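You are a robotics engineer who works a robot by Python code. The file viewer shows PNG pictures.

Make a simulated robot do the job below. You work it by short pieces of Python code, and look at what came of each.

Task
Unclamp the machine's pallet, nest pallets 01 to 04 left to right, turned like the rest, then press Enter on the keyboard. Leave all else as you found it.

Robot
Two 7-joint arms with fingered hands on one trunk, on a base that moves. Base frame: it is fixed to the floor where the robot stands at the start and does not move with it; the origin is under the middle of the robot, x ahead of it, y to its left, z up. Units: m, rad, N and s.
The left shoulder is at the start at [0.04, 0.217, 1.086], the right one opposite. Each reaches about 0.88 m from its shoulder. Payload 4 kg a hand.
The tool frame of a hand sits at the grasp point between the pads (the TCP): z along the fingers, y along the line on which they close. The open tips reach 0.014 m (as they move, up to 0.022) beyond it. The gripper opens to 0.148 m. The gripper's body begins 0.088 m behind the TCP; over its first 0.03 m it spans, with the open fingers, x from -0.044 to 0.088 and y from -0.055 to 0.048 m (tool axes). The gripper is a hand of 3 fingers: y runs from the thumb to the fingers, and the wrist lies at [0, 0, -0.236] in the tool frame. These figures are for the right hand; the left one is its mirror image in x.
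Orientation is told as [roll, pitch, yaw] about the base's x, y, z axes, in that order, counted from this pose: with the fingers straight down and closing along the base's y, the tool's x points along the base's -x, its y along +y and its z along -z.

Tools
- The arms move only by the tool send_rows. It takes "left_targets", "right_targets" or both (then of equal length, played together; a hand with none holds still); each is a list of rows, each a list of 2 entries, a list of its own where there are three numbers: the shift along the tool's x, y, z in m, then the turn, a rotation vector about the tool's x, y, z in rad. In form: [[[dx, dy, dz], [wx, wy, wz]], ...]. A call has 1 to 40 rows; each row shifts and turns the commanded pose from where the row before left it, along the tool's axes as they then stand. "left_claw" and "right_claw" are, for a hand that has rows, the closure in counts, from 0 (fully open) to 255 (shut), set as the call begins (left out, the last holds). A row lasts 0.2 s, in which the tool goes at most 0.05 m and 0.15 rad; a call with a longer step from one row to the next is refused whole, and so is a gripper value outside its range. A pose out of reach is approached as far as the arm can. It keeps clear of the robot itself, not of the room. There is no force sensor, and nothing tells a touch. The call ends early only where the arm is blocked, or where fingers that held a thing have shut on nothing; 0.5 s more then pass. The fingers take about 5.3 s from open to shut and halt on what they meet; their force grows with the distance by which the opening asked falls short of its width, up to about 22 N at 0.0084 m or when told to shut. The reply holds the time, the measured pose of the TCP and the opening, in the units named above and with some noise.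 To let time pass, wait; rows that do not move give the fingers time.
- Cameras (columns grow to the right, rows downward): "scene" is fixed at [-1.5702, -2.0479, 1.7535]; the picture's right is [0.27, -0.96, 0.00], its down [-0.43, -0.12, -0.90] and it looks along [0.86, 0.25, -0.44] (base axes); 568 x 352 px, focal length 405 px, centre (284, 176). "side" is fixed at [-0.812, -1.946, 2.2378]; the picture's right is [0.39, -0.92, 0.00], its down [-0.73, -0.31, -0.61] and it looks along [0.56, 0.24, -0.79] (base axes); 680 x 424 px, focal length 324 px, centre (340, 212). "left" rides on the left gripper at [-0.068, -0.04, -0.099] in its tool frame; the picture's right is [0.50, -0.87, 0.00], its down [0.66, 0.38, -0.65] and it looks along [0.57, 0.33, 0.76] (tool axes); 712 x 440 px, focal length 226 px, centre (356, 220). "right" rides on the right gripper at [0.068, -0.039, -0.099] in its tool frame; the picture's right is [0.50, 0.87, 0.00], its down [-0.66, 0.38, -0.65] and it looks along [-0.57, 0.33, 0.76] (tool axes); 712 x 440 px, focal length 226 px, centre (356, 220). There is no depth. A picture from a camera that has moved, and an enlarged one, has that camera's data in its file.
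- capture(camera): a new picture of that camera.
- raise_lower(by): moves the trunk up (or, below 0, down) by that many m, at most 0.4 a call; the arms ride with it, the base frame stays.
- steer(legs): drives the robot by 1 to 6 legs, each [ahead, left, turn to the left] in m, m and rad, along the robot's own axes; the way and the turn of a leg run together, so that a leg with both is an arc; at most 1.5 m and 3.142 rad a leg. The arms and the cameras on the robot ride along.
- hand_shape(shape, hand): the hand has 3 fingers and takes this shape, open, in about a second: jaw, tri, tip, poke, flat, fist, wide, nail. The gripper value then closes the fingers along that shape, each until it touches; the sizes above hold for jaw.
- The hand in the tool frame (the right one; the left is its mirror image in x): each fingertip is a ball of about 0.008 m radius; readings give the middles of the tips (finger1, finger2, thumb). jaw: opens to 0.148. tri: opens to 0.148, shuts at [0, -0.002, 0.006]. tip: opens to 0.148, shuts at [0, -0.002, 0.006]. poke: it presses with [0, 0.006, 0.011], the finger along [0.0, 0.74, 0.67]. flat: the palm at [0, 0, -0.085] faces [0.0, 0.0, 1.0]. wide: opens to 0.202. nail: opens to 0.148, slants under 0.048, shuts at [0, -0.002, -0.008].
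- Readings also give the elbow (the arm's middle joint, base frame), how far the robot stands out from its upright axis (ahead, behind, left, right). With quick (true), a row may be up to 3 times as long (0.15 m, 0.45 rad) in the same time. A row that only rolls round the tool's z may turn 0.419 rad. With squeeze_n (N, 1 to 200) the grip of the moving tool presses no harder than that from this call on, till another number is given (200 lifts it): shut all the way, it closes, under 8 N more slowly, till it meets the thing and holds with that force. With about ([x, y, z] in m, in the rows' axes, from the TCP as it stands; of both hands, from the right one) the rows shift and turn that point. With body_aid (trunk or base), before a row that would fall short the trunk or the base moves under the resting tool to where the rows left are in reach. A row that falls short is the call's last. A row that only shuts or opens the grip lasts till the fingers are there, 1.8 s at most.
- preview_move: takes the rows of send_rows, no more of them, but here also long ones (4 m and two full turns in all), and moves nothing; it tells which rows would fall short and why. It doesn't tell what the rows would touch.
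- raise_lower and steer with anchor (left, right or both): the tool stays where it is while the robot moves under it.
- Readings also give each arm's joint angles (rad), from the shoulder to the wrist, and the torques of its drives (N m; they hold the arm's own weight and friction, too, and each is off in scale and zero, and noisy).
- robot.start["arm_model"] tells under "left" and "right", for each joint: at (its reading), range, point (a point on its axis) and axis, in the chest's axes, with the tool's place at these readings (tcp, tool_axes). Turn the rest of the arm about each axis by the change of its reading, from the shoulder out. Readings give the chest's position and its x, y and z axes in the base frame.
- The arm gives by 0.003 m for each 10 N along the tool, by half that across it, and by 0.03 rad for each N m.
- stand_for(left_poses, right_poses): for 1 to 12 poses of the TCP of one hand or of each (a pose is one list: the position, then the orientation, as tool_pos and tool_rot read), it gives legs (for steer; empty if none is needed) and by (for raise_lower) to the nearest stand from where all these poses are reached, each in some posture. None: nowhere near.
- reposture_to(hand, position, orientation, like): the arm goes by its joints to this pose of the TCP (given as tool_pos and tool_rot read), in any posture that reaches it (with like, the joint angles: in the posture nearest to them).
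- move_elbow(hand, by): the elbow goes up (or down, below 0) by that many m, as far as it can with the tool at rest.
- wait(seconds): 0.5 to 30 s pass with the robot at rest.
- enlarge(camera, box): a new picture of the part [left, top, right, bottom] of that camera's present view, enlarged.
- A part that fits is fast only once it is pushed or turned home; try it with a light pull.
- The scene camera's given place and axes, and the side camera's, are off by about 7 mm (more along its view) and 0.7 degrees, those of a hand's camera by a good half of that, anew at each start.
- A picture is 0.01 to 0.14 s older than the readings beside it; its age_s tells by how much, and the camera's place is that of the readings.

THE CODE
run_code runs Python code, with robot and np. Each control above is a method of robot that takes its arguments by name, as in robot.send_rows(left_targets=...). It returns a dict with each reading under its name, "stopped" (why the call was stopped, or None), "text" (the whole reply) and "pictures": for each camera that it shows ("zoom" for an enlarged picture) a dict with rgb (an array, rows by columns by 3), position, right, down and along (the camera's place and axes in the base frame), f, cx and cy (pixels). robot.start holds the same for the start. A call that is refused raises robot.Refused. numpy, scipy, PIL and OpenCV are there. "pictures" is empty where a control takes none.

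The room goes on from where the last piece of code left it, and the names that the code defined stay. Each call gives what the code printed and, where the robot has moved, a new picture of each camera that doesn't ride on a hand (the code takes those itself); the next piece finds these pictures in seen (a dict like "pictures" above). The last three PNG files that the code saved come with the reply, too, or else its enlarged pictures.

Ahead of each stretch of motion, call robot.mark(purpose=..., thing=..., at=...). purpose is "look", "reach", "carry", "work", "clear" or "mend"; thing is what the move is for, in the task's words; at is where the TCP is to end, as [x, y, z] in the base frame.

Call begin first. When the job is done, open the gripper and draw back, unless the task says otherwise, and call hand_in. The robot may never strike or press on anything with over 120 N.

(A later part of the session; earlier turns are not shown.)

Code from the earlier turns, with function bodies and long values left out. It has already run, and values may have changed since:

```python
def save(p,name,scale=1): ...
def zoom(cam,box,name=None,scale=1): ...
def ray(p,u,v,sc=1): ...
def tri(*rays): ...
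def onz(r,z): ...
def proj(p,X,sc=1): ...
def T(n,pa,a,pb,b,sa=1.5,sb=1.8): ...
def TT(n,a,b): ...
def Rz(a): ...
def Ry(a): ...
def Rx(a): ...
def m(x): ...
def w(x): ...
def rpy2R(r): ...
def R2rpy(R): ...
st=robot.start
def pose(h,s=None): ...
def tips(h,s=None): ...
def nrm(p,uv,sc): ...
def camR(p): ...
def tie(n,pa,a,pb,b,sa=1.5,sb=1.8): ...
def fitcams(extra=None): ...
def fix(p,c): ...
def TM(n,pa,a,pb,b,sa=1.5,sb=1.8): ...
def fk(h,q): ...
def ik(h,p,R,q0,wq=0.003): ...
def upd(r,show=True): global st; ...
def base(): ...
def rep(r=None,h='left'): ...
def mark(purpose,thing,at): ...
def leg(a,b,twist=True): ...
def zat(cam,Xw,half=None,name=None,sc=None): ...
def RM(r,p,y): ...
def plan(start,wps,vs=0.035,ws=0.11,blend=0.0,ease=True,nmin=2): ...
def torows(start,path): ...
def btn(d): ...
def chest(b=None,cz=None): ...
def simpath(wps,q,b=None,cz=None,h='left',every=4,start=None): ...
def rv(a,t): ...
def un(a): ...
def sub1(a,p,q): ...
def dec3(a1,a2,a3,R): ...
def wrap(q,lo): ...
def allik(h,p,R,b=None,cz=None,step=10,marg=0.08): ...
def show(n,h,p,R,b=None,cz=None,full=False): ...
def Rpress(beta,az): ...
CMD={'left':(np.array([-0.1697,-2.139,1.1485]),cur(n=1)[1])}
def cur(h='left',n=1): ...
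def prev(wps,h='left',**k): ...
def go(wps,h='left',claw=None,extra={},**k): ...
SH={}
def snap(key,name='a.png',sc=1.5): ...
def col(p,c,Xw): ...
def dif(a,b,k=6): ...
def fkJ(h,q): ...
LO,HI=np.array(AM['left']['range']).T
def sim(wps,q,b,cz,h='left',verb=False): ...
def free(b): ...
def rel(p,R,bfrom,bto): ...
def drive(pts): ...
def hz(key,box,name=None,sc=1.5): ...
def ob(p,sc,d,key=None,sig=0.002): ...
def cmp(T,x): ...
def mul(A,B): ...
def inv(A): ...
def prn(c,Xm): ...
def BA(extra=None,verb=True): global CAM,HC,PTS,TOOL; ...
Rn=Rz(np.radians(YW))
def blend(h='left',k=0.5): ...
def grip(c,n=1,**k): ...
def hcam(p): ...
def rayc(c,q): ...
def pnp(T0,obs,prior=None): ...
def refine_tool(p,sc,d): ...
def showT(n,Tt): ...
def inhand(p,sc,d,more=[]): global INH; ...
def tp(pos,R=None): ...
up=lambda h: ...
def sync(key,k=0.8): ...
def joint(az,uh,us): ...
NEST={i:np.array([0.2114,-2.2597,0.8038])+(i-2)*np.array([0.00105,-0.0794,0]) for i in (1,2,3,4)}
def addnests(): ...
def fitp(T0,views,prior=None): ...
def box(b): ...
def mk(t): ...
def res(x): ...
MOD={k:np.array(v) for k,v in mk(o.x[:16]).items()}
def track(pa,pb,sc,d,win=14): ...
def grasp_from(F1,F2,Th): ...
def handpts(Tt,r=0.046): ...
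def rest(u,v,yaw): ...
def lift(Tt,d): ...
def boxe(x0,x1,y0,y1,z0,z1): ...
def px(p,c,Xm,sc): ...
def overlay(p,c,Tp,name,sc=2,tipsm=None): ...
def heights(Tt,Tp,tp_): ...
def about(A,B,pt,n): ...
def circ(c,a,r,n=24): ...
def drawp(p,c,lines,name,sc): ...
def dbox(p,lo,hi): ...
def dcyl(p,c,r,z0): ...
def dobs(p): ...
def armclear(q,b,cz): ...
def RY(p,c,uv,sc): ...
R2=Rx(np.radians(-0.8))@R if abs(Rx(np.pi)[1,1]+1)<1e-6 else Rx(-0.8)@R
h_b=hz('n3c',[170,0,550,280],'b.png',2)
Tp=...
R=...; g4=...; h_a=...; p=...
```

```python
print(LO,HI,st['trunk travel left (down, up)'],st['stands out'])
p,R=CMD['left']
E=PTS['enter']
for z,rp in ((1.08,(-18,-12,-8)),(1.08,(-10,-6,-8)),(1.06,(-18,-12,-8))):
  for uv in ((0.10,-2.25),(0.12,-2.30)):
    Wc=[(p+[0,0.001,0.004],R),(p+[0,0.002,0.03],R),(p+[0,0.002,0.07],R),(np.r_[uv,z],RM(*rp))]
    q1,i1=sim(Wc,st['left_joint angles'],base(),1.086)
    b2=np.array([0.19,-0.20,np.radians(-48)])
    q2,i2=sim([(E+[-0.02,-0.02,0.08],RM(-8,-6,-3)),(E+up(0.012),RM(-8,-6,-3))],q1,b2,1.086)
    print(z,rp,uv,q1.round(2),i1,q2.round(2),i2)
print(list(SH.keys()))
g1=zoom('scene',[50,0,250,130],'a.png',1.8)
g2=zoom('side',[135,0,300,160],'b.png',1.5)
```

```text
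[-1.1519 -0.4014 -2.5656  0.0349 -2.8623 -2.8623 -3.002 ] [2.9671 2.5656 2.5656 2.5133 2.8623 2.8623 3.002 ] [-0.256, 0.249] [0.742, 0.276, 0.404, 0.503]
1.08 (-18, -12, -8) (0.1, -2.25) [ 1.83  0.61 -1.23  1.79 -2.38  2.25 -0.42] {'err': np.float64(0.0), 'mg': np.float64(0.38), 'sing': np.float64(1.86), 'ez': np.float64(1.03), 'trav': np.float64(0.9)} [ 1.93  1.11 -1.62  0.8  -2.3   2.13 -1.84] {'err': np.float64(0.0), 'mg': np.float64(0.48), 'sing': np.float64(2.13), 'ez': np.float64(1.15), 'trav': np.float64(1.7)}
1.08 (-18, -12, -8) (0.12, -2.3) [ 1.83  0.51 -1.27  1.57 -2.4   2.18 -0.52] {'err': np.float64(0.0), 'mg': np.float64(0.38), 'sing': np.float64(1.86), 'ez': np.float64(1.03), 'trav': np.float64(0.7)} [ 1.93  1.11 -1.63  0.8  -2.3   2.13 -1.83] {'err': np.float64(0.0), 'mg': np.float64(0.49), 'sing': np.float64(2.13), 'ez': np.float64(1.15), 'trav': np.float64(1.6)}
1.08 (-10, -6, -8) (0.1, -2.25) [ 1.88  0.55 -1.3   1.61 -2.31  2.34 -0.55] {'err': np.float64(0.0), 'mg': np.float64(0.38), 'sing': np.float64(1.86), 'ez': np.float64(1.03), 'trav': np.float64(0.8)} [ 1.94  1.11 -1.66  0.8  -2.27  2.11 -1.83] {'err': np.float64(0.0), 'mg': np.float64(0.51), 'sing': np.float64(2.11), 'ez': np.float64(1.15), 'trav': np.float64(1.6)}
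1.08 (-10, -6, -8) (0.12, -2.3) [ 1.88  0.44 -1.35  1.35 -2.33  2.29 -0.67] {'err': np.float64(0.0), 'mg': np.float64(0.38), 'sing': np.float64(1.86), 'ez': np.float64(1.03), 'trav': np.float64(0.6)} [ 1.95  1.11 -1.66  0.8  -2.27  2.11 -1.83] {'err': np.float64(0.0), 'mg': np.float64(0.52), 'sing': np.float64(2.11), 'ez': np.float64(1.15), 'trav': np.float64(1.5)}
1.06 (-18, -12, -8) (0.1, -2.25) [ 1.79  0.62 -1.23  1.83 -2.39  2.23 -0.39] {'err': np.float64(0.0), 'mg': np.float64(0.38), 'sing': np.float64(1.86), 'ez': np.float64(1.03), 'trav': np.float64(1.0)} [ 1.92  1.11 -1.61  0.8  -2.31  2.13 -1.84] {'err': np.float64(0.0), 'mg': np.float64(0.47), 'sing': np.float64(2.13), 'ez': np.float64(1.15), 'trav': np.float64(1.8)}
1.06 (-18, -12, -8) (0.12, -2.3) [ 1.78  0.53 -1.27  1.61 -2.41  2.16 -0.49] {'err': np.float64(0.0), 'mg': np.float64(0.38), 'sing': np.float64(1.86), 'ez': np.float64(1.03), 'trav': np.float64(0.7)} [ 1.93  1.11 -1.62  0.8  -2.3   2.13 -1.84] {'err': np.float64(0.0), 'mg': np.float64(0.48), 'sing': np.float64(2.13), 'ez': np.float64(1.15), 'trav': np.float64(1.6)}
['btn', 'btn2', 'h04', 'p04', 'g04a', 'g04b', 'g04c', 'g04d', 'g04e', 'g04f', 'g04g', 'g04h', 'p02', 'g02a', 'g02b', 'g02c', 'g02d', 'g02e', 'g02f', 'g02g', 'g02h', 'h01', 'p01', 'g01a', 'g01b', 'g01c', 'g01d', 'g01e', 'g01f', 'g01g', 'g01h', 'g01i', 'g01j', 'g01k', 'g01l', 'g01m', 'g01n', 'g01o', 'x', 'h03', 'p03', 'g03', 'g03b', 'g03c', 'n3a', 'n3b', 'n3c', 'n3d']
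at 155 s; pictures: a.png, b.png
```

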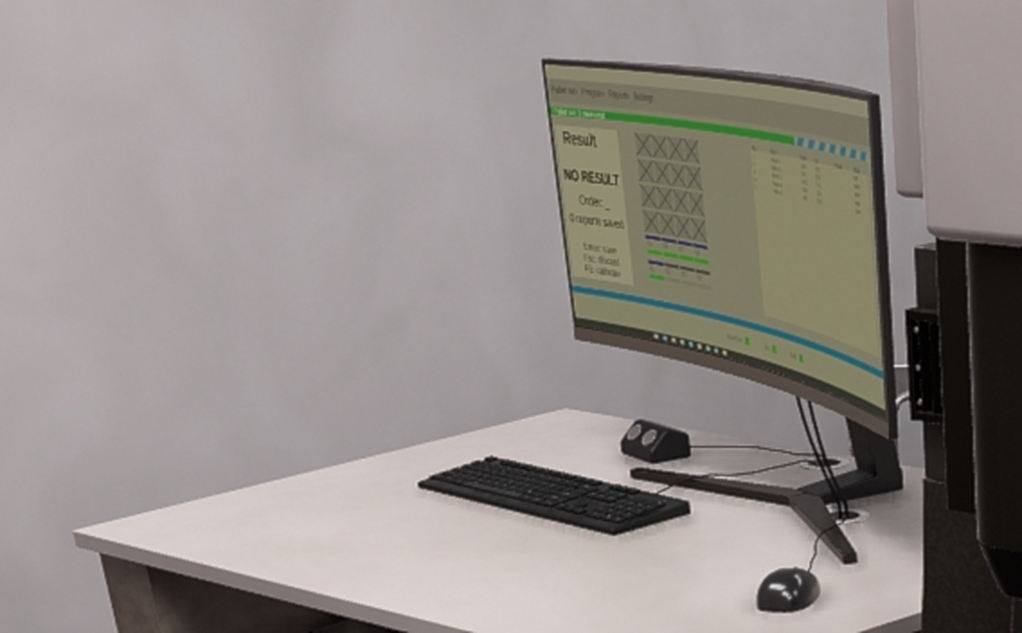

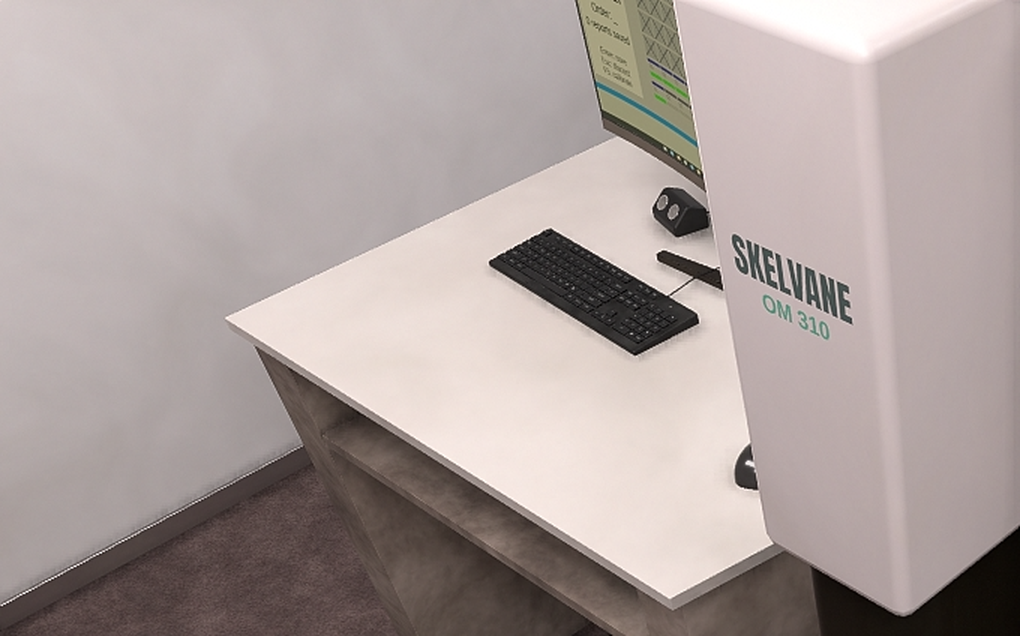

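```python
print('monitor BL',tri(RY(g1,CAM['scene'],(576,339),1.8),RY(g2,CAM['side'],(604,129),1.5)))
print('desk FL',tri(RY(g1,CAM['scene'],(74,533),1.8),RY(g2,CAM['side'],(225,318),1.5)))
print('foot L',tri(RY(g1,CAM['scene'],(632,470),1.8),RY(g2,CAM['side'],(659,254),1.5)))
def onZ(r,z): return r[0]+r[1]*(z-r[0][2])/r[1][2]
mb=tri(RY(g1,CAM['scene'],(576,339),1.8),RY(g2,CAM['side'],(604,129),1.5))[0]
print('monitor BR',onZ(RY(g1,CAM['scene'],(890,440),1.8),mb[2]),'mid',onZ(RY(g1,CAM['scene'],(760,386),1.8),mb[2]))
print('mouse',onZ(RY(g1,CAM['scene'],(787,595),1.8),0.97))
print('wall',onZ(RY(g2,CAM['side'],(0,630),1.5),0),onZ(RY(g2,CAM['side'],(310,467),1.5),0))
p,R=CMD['left']
Ttrav=(np.array([0.11,-2.28,1.08]),RM(-10,-6,-8))
mark('clear','pallet 03',Ttrav[0])
go([(p+[-0.0005,0.0012,0.004],R),(p+[-0.001,0.002,0.03],R),(p+[-0.002,0.002,0.07],R),Ttrav],claw=137,vs=0.018,blend=0.3)
snap('n3e','a.png',1.5)
g3=zat('side',w((NEST[2]+NEST[3])/2+[0.04,0,0]),68,'b.png')
g4=zat('scene',w((NEST[2]+NEST[3])/2+[0.04,0,0]),60,'c.png')
```

```text
monitor BL (array([1.1953, 0.0169, 1.164 ]), [0.0004, 0.0004])
desk FL (array([0.5402, 0.3507, 0.964 ]), [0.0009, 0.0009])
foot L (array([ 1.172 , -0.1008,  0.9807]), [0.0009, 0.0009])
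monitor BR [ 0.952  -0.8058  1.164 ] mid [ 1.0976 -0.454   1.164 ]
mouse [ 0.8585 -0.6998  0.97  ]
wall [0.0042 1.3309 0.    ] [0.8697 1.3249 0.    ]
t 159.5 stopped None | base [-0.3311 -1.9175] -53.89 chest z 1.0842
  tcp [ 0.1098 -2.2792  1.0806] rpy(m) [-9.8  -6.07 -7.65] gap 0.0693 elbow [ 0.1769 -1.9913  1.1982]
  q [1.902, 0.496, -1.346, 1.494, -2.299, 2.309, -0.583] tips [[-0.0366, 0.021, 0.0049], [0.0355, 0.0207, 0.006], [-0.0002, -0.0422, 0.0052]]
  meas-cmd mm [-0.2  0.8  0.6] deg [ 0.19 -0.1   0.37] tau [20.45, -1.7, 5.12, -0.46, -0.17, -0.1, -0.11]
at 160 s; pictures: scene, side, a.png, b.png, c.png
```

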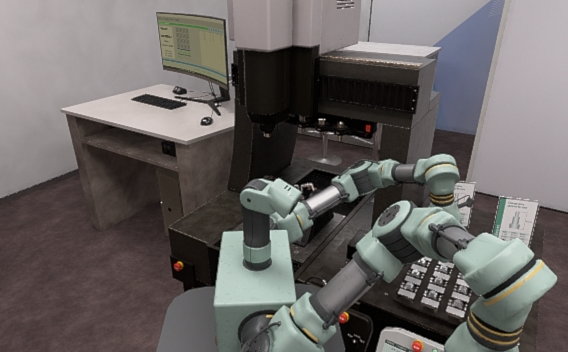

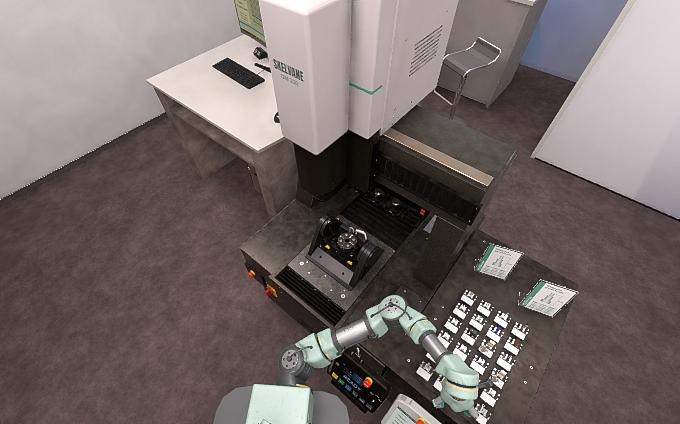

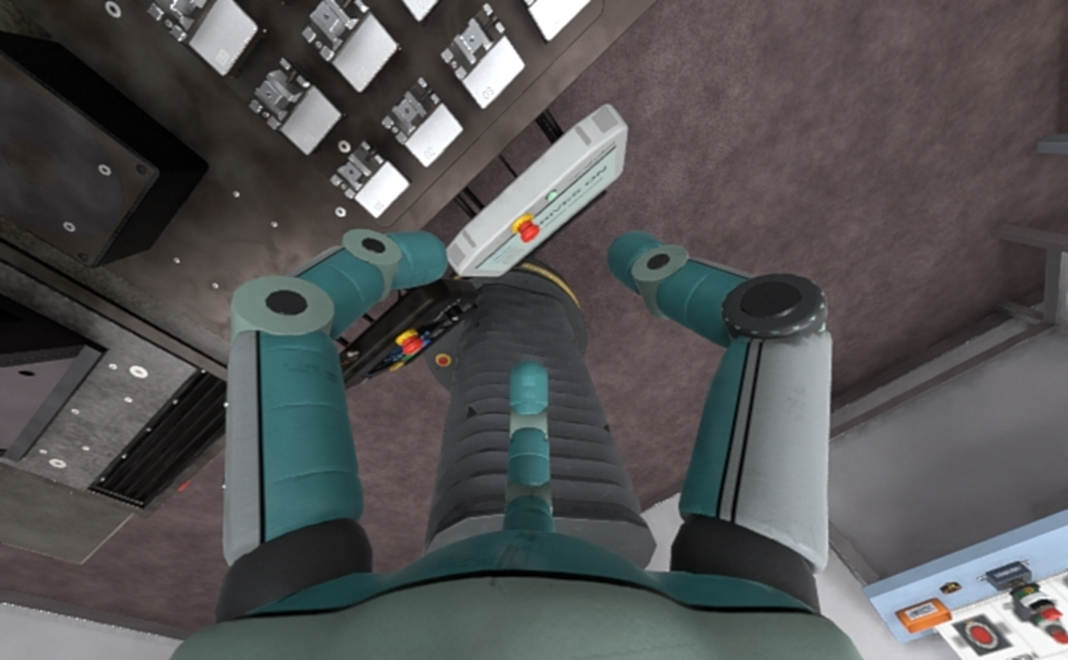

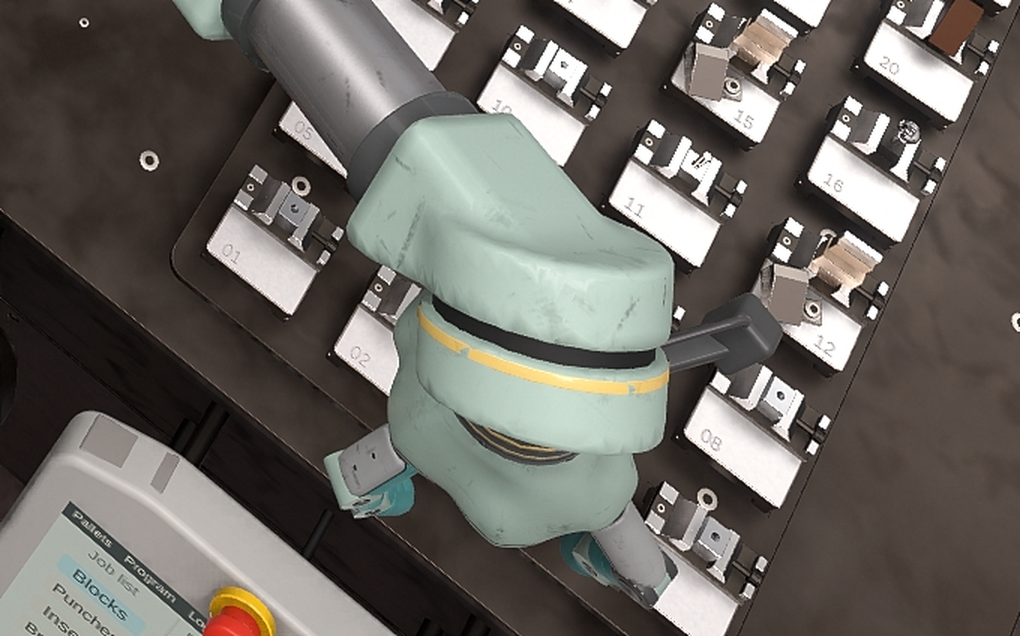

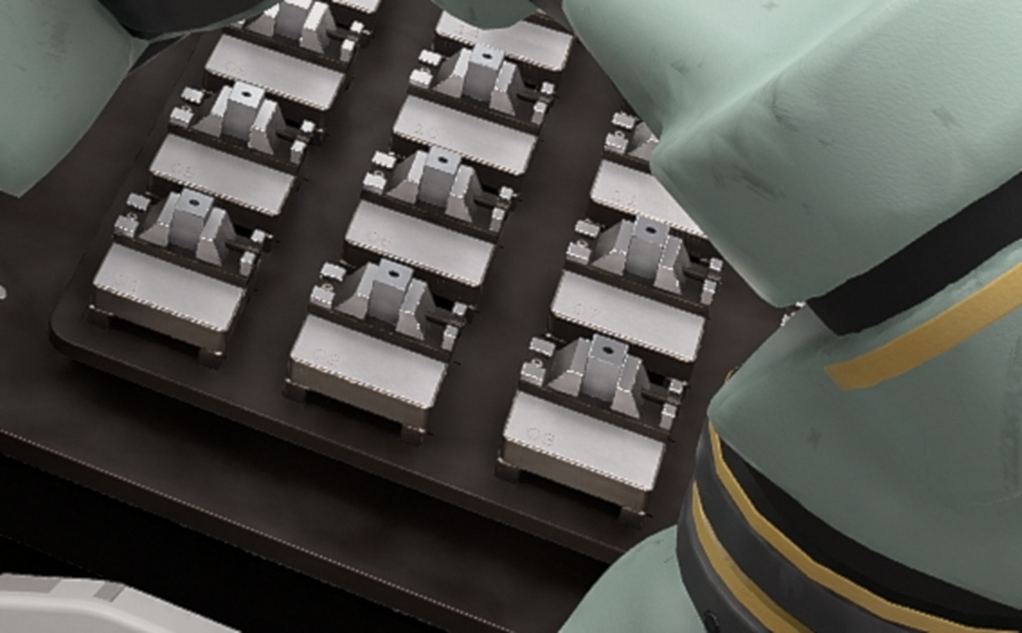

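```python
g4=zat('scene',w(NEST[3]),30,'c.png')
mark('reach','Enter on the keyboard',PTS['enter']+up(0.014))
r=drive([(-0.385,-0.92,-51),(0.19,-0.20,-48)])
g3=zat('side',w((NEST[2]+NEST[3])/2+[0.04,0,0]),68,'b.png')
g4=zat('scene',w((NEST[2]+NEST[3])/2+[0.02,-0.01,0]),68,'c.png')
g2=zat('side',w(PTS['enter']),22,'a.png')
```

```text
t 169.6 stopped None | base [ 0.2033 -0.2037] -48.62 chest z 1.0847
  tcp [ 0.6718 -0.5179  1.081 ] rpy(m) [-9.85 -6.19 -2.26] gap 0.0693 elbow [ 0.7087 -0.2251  1.2006]
  q [1.902, 0.494, -1.346, 1.492, -2.3, 2.309, -0.583] tips [[-0.0366, 0.021, 0.0049], [0.0355, 0.0207, 0.006], [-0.0002, -0.0422, 0.0052]]
at 170 s; pictures: scene, side, b.png, c.png, a.png
```

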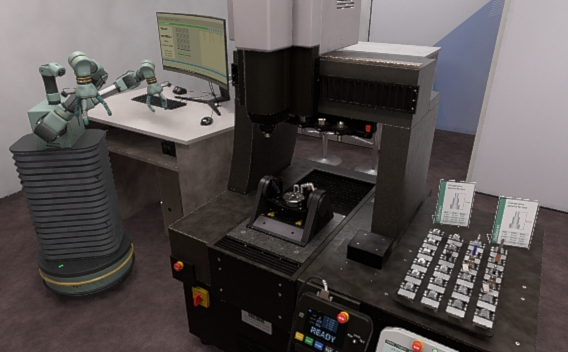

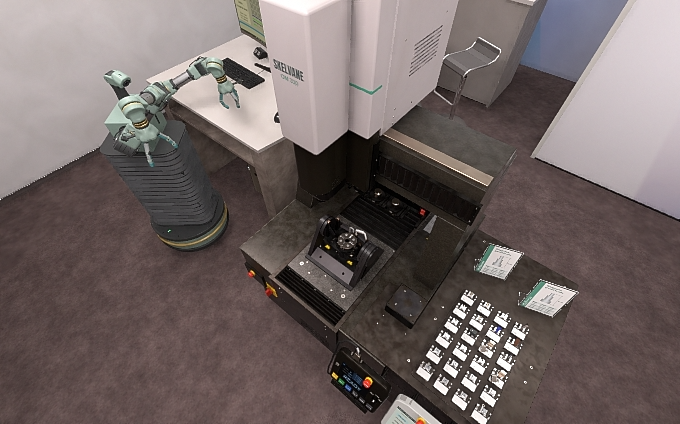

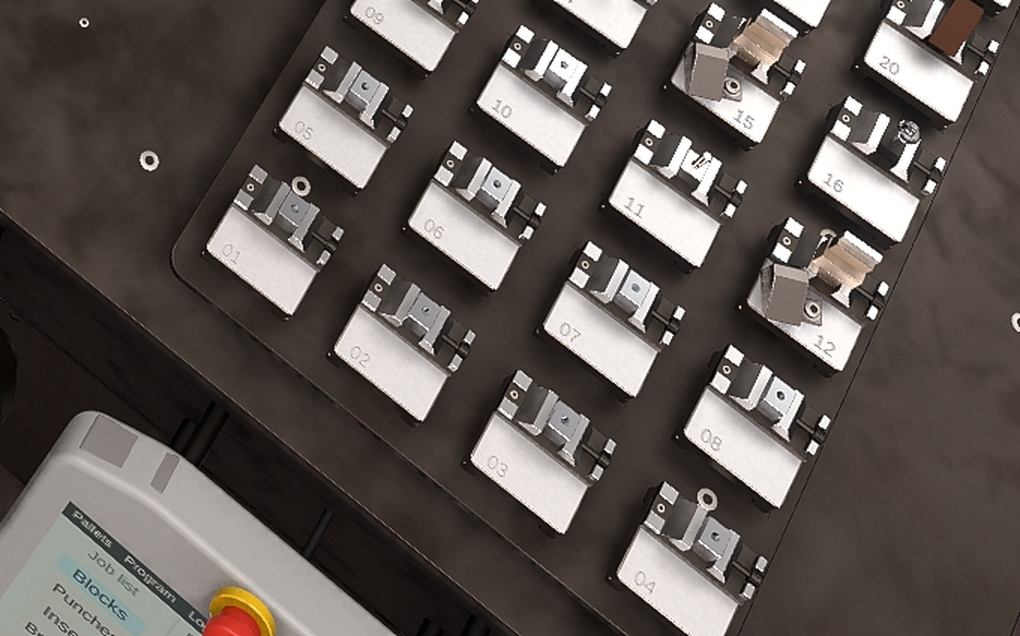

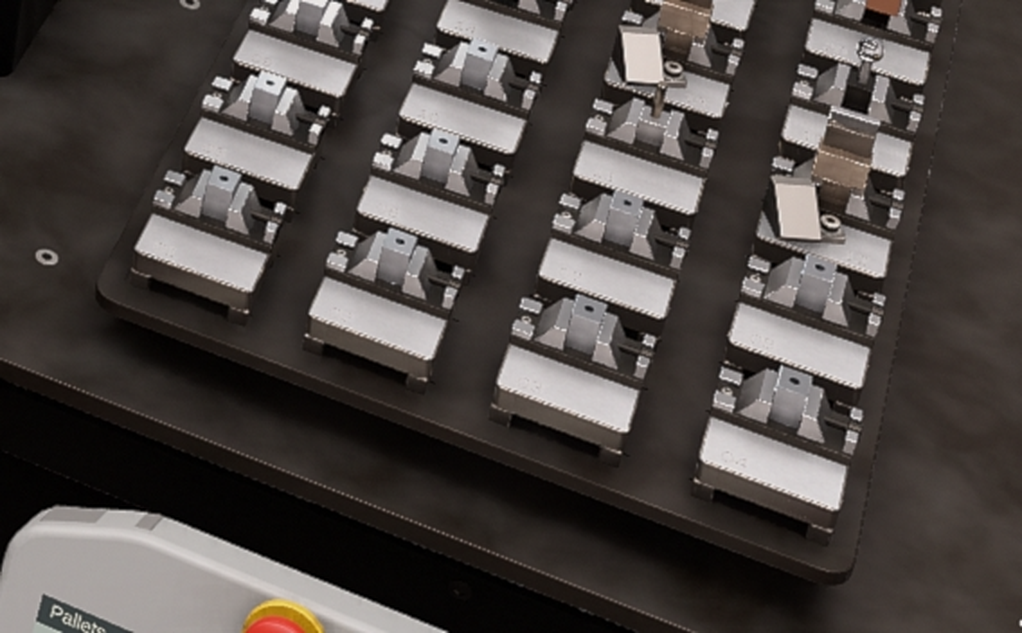

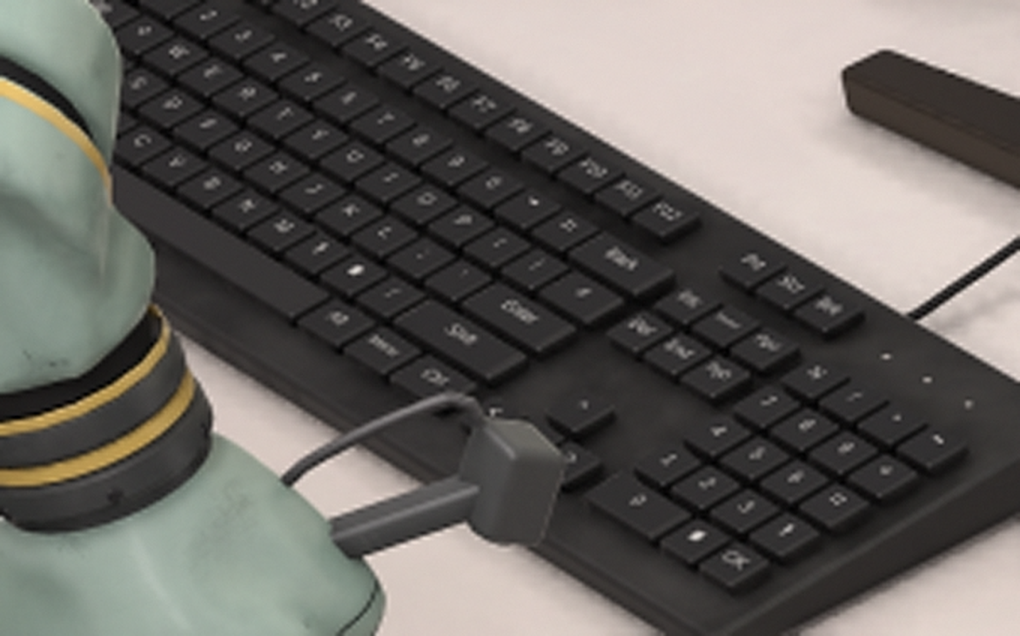

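```python
gk=g2
E=PTS['enter'];Rk=RM(-8,-5,-3)
print(px(gk,CAM['side'],E,1.5))
r=upd(robot.hand_shape(shape='poke',hand='left'))
Th=(E+[-0.008,-0.01,0.075],Rk)
r=prev([Th,(E+up(0.008),Rk)])
go([Th],claw=0,vs=0.04)
snap('k1','a.png',1.8)
h_k1=hz('k1',[230,60,490,270],'b.png',2)
g2=zat('side',w(PTS['enter']),22,'c.png')
```

```text
[519.4814 315.4346]
t 171.2 stopped None | base [ 0.2033 -0.2037] -48.62 chest z 1.0847
  tcp [ 0.6708 -0.5195  1.0794] rpy(m) [-9.74 -6.19 -2.26] gap 0.0002 elbow [ 0.7087 -0.2251  1.2006]
  q [1.902, 0.494, -1.346, 1.492, -2.3, 2.309, -0.583] tips [[-0.0154, 0.0085, -0.0279], [0.0151, 0.0091, -0.0309], [0.0001, 0.0022, 0.0051]]
18 every row is in reach
left fingertips at the last pose, as now bent (base frame): [[0.934, -0.413, 1.023], [0.906, -0.402, 1.023], [0.919, -0.418, 0.99]]
t 175.5 stopped None | base [ 0.2033 -0.2037] -48.62 chest z 1.0846
  tcp [ 0.9903 -0.1537  1.0604] rpy(m) [-8.31 -4.87 -3.18] gap 0.0002 elbow [ 0.7312 -0.0154  1.192 ]
  q [2.159, 1.07, -1.812, 0.791, -2.316, 2.286, -1.902] tips [[-0.0164, 0.0098, -0.0315], [0.0158, 0.0101, -0.0327], [-0.0001, -0.0007, 0.0062]]
  meas-cmd mm [-1.6  0.7 -2.4] deg [-0.3   0.15 -0.21] tau [14.74, -8.7, 4.91, 1.49, 0.09, 0.11, 0.04]
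at 176 s; pictures: scene, side, a.png, b.png, c.png
```

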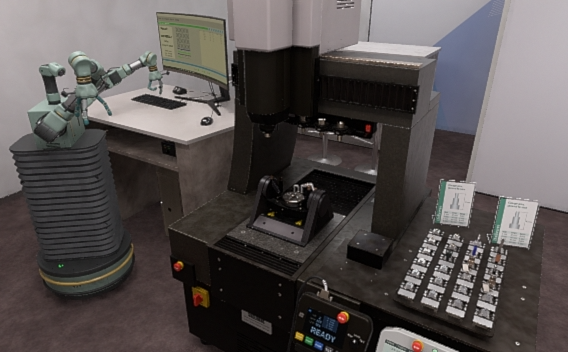

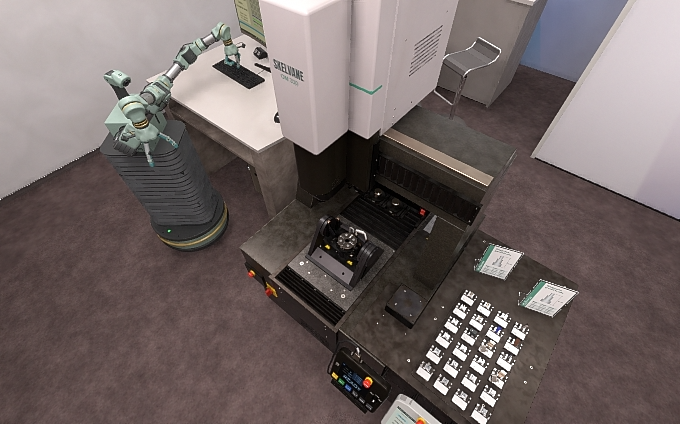

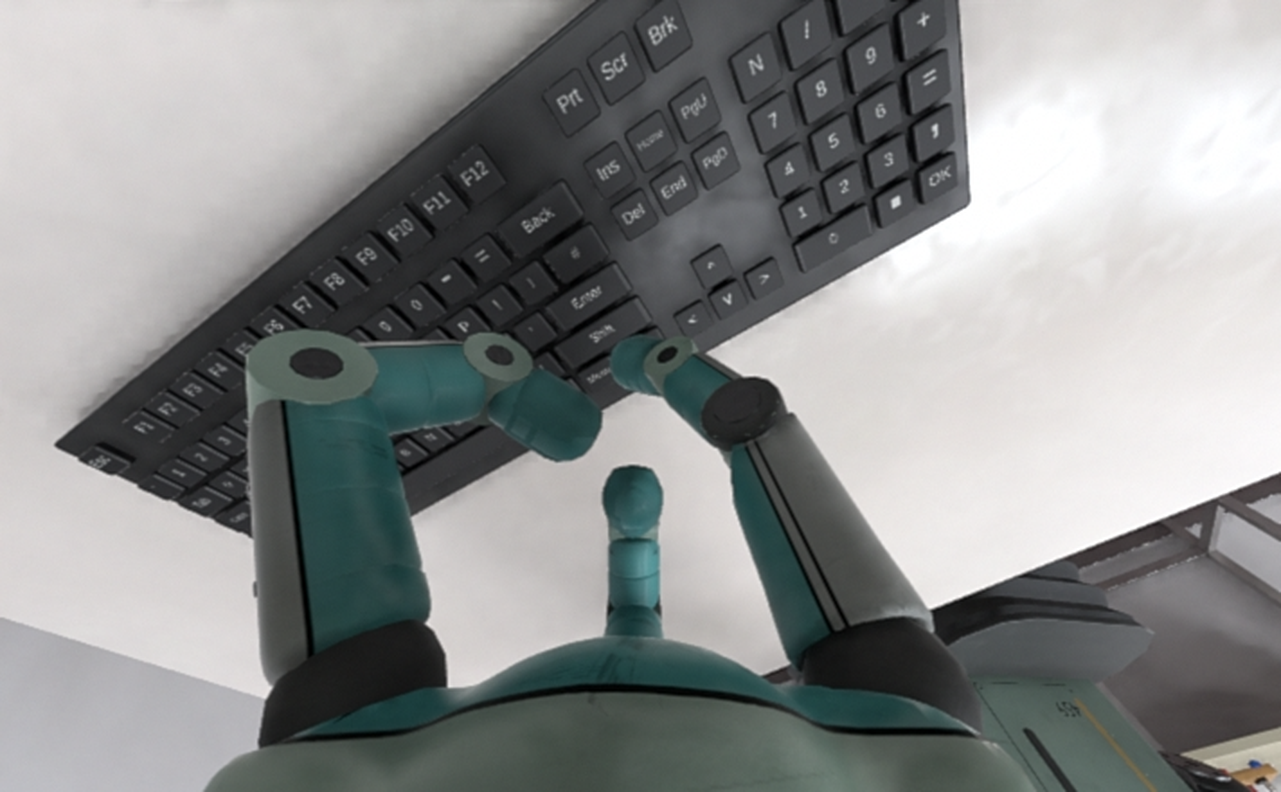

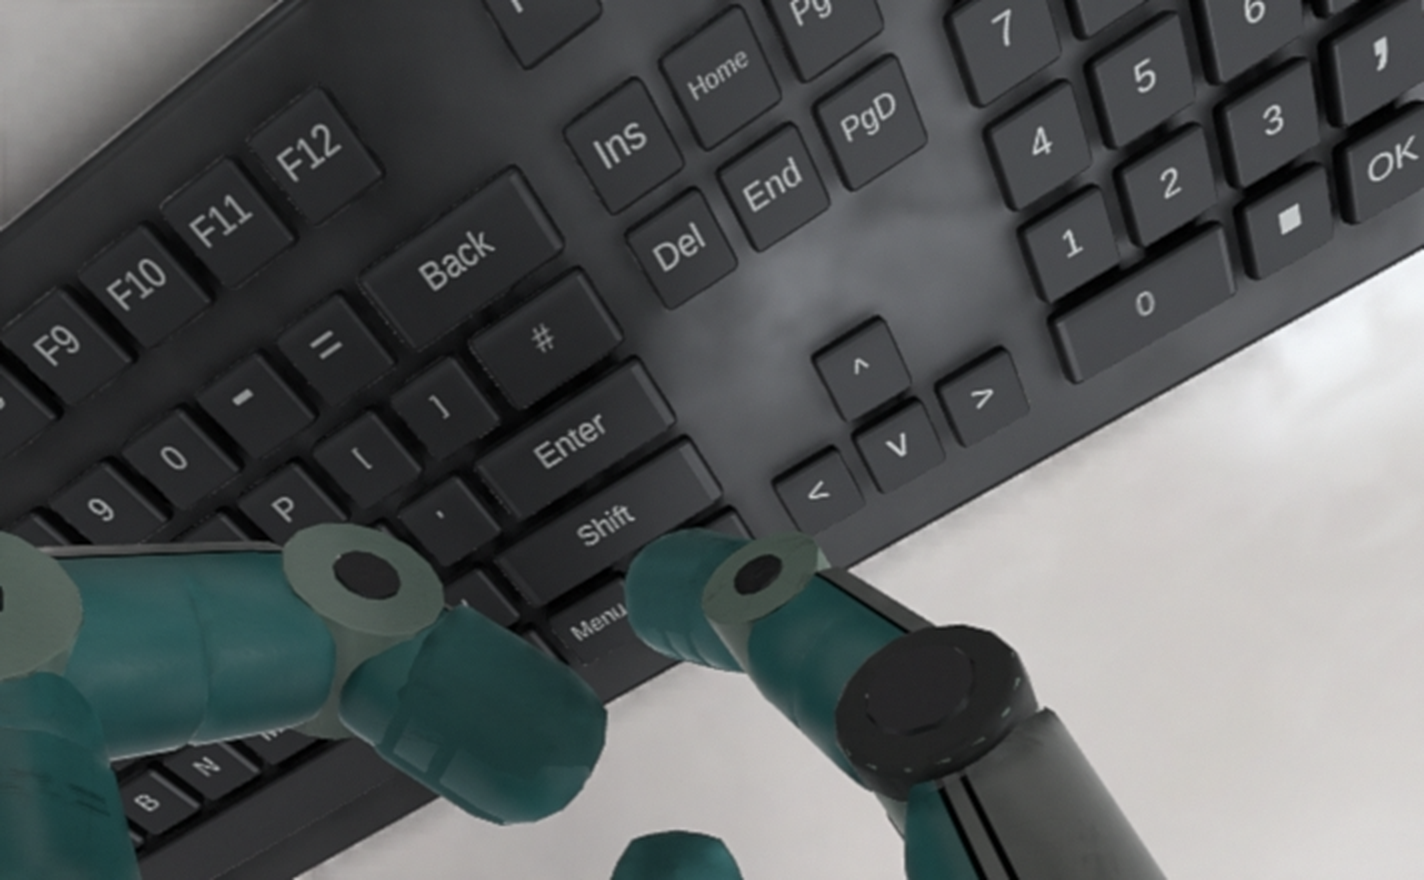

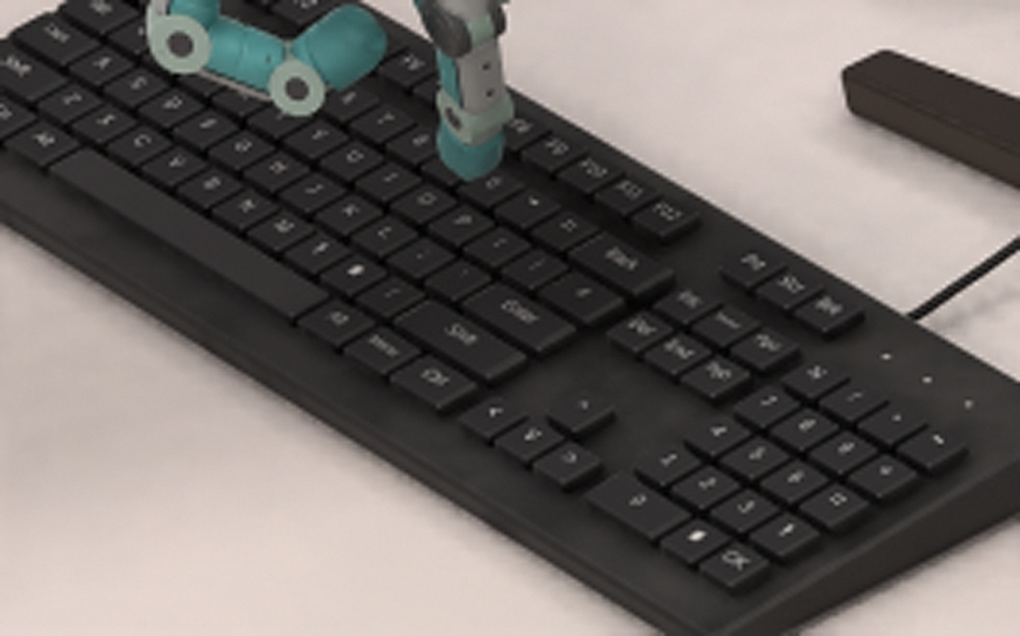

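```python
def tipm(): 
    c=cur();return c[0]+c[1]@np.array(st['left_fingertips'][2])
t=tipm();print('tip',t,px(g2,CAM['side'],t,1.5),px(h_k1,hcam(h_k1),t,2))
off=px(g2,CAM['side'],t,1.5)-np.array([470,153])
KH={'Enter':(570,441),'Shift':(606,524),'#':(543,337),'Back':(457,260),'Del':(679,248),'Ins':(620,146),'End':(772,186),'PgD':(868,120),'F12':(309,152),'F9':(57,345),'4':(1041,143),'dot':(1289,219),'9':(101,508),'v':(897,446)}
KS={'Enter':(519,315),'Shift':(461,335),'#':(583,293),'Back':(621,259),'Del':(641,327),'Ins':(689,299),'End':(679,350),'PgD':(719,372),'F12':(667,213),'F9':(557,147),'4':(718,431),'dot':(697,536),'9':(456,161),'v':(532,436)}
for k in KH:
    a=tri(RY(h_k1,hcam(h_k1),KH[k],2),RY(g2,CAM['side'],KS[k],1.5));b=tri(RY(h_k1,hcam(h_k1),KH[k],2),RY(g2,CAM['side'],np.array(KS[k])+off,1.5))
    print(k,a,b)
g1=zat('scene',w(PTS['enter']+up(0.02)),24,'a.png')
print(px(g1,CAM['scene'],t,1.8),px(g1,CAM['scene'],E,1.8))
```

```text
tip [ 0.9908 -0.1554  1.0544] [465.872  131.1116] [683.1968 599.3271]
Enter (array([ 1.0015, -0.141 ,  0.986 ]), [0.0003, 0.0003]) (array([ 1.0025, -0.1419,  0.9928]), [0.0006, 0.0006])
Shift (array([ 0.9828, -0.136 ,  0.9858]), [0.0003, 0.0003]) (array([ 0.9841, -0.1368,  0.9923]), [0.0009, 0.0009])
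# (array([ 1.0206, -0.1495,  0.988 ]), [0.0002, 0.0002]) (array([ 1.0212, -0.1505,  0.9951]), [0.0004, 0.0004])
Back (array([ 1.0397, -0.1456,  0.9895]), [0.0, 0.0]) (array([ 1.0397, -0.147 ,  0.9971]), [0.0004, 0.0004])
Del (array([ 1.0189, -0.1793,  0.9884]), [0.0001, 0.0001]) (array([ 1.0197, -0.1792,  0.9952]), [0.0002, 0.0002])
Ins (array([ 1.0378, -0.18  ,  0.9896]), [0.0001, 0.0001]) (array([ 1.0382, -0.1801,  0.9966]), [0.0, 0.0])
End (array([ 1.0178, -0.1984,  0.9884]), [0.0001, 0.0001]) (array([ 1.0188, -0.1978,  0.9949]), [0.0001, 0.0001])
PgD (array([ 1.0173, -0.2175,  0.9885]), [0.0002, 0.0002]) (array([ 1.0183, -0.2164,  0.9947]), [0.0003, 0.0003])
F12 (array([ 1.0659, -0.1369,  0.9903]), [0.0, 0.0]) (array([ 1.065 , -0.139 ,  0.9986]), [0.0001, 0.0001])
F9 (array([ 1.0694, -0.0788,  0.9902]), [0.0006, 0.0006]) (array([ 1.0677, -0.0835,  0.9995]), [0.0003, 0.0003])
4 (array([ 0.9963, -0.2416,  0.9875]), [0.0, 0.0]) (array([ 0.9979, -0.2398,  0.9933]), [0.0001, 0.0001])
dot (array([ 0.9566, -0.2777,  0.9851]), [0.0, 0.0]) (array([ 0.9589, -0.2751,  0.9901]), [0.0001, 0.0001])
9 (array([ 1.0449, -0.0587,  0.9889]), [0.0005, 0.0005]) (array([ 1.0442, -0.063 ,  0.9973]), [0.0009, 0.0009])
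v (array([ 0.9609, -0.1954,  0.9845]), [0.0004, 0.0004]) (array([ 0.9629, -0.1946,  0.9902]), [0.0004, 0.0004])
[493.5597 182.0989] [517.0695 368.1404]
at 176 s; pictures: a.png
```

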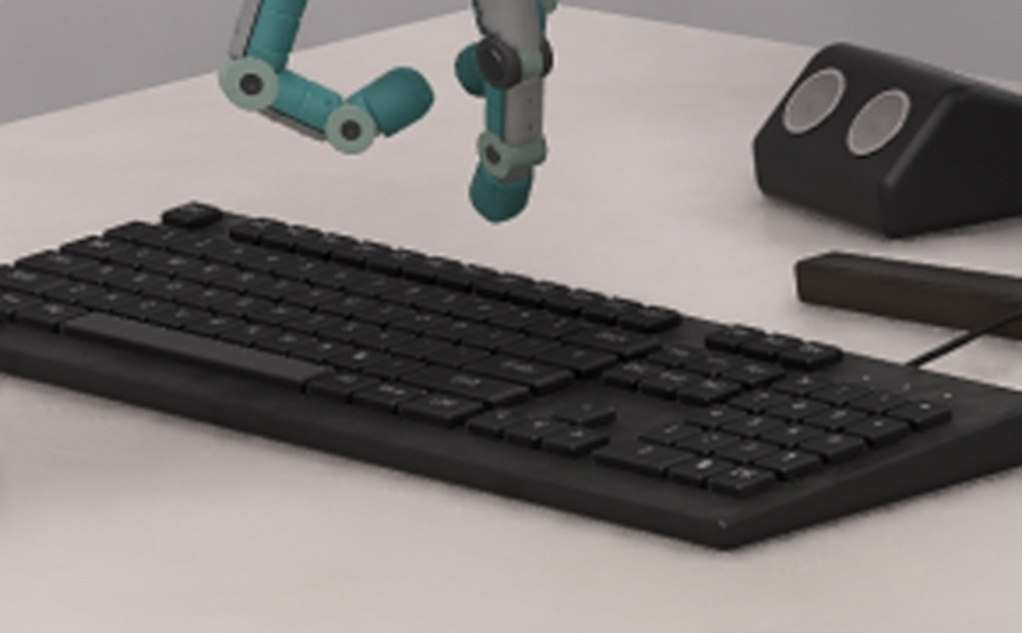

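```python
tipoff=np.array([0,-0.0003,0.0062])
def ktip(X): return (np.array(X)-Rk@tipoff,Rk)
blend('left',0.4)
go([ktip([1.002,-0.1425,1.0135])],vs=0.014)
snap('k2',None)
h_k2=hz('k2',[230,60,490,270],'b.png',2)
g2b=zat('side',w(PTS['enter']),22,'c.png')
g1b=zat('scene',w(PTS['enter']+up(0.02)),24,'a.png')
t=tipm();print('tip',t,px(g2b,CAM['side'],t,1.5),px(g1b,CAM['scene'],t,1.8),px(h_k2,hcam(h_k2),t,2))
```

```text
t 177.2 stopped None | base [ 0.2033 -0.2037] -48.62 chest z 1.0846
  tcp [ 1.0016 -0.1423  1.0192] rpy(m) [-7.96 -4.98 -2.66] gap 0.0002 elbow [0.7342 0.0008 1.1679]
  q [2.061, 1.127, -1.763, 0.827, -2.272, 2.182, -1.843] tips [[-0.0164, 0.0098, -0.0315], [0.0158, 0.0101, -0.0327], [-0.0001, -0.0007, 0.0062]]
  meas-cmd mm [ 0.1 -1.  -0.4] deg [0.04 0.01 0.34] tau [13.97, -8.03, 4.52, 0.86, 0.1, -0.04, -0.02]
tip [ 1.0022 -0.1439  1.0132] [504.1025 233.3579] [511.4996 292.1264] [683.1968 599.3271]
at 177 s; pictures: scene, side, b.png, c.png, a.png
```

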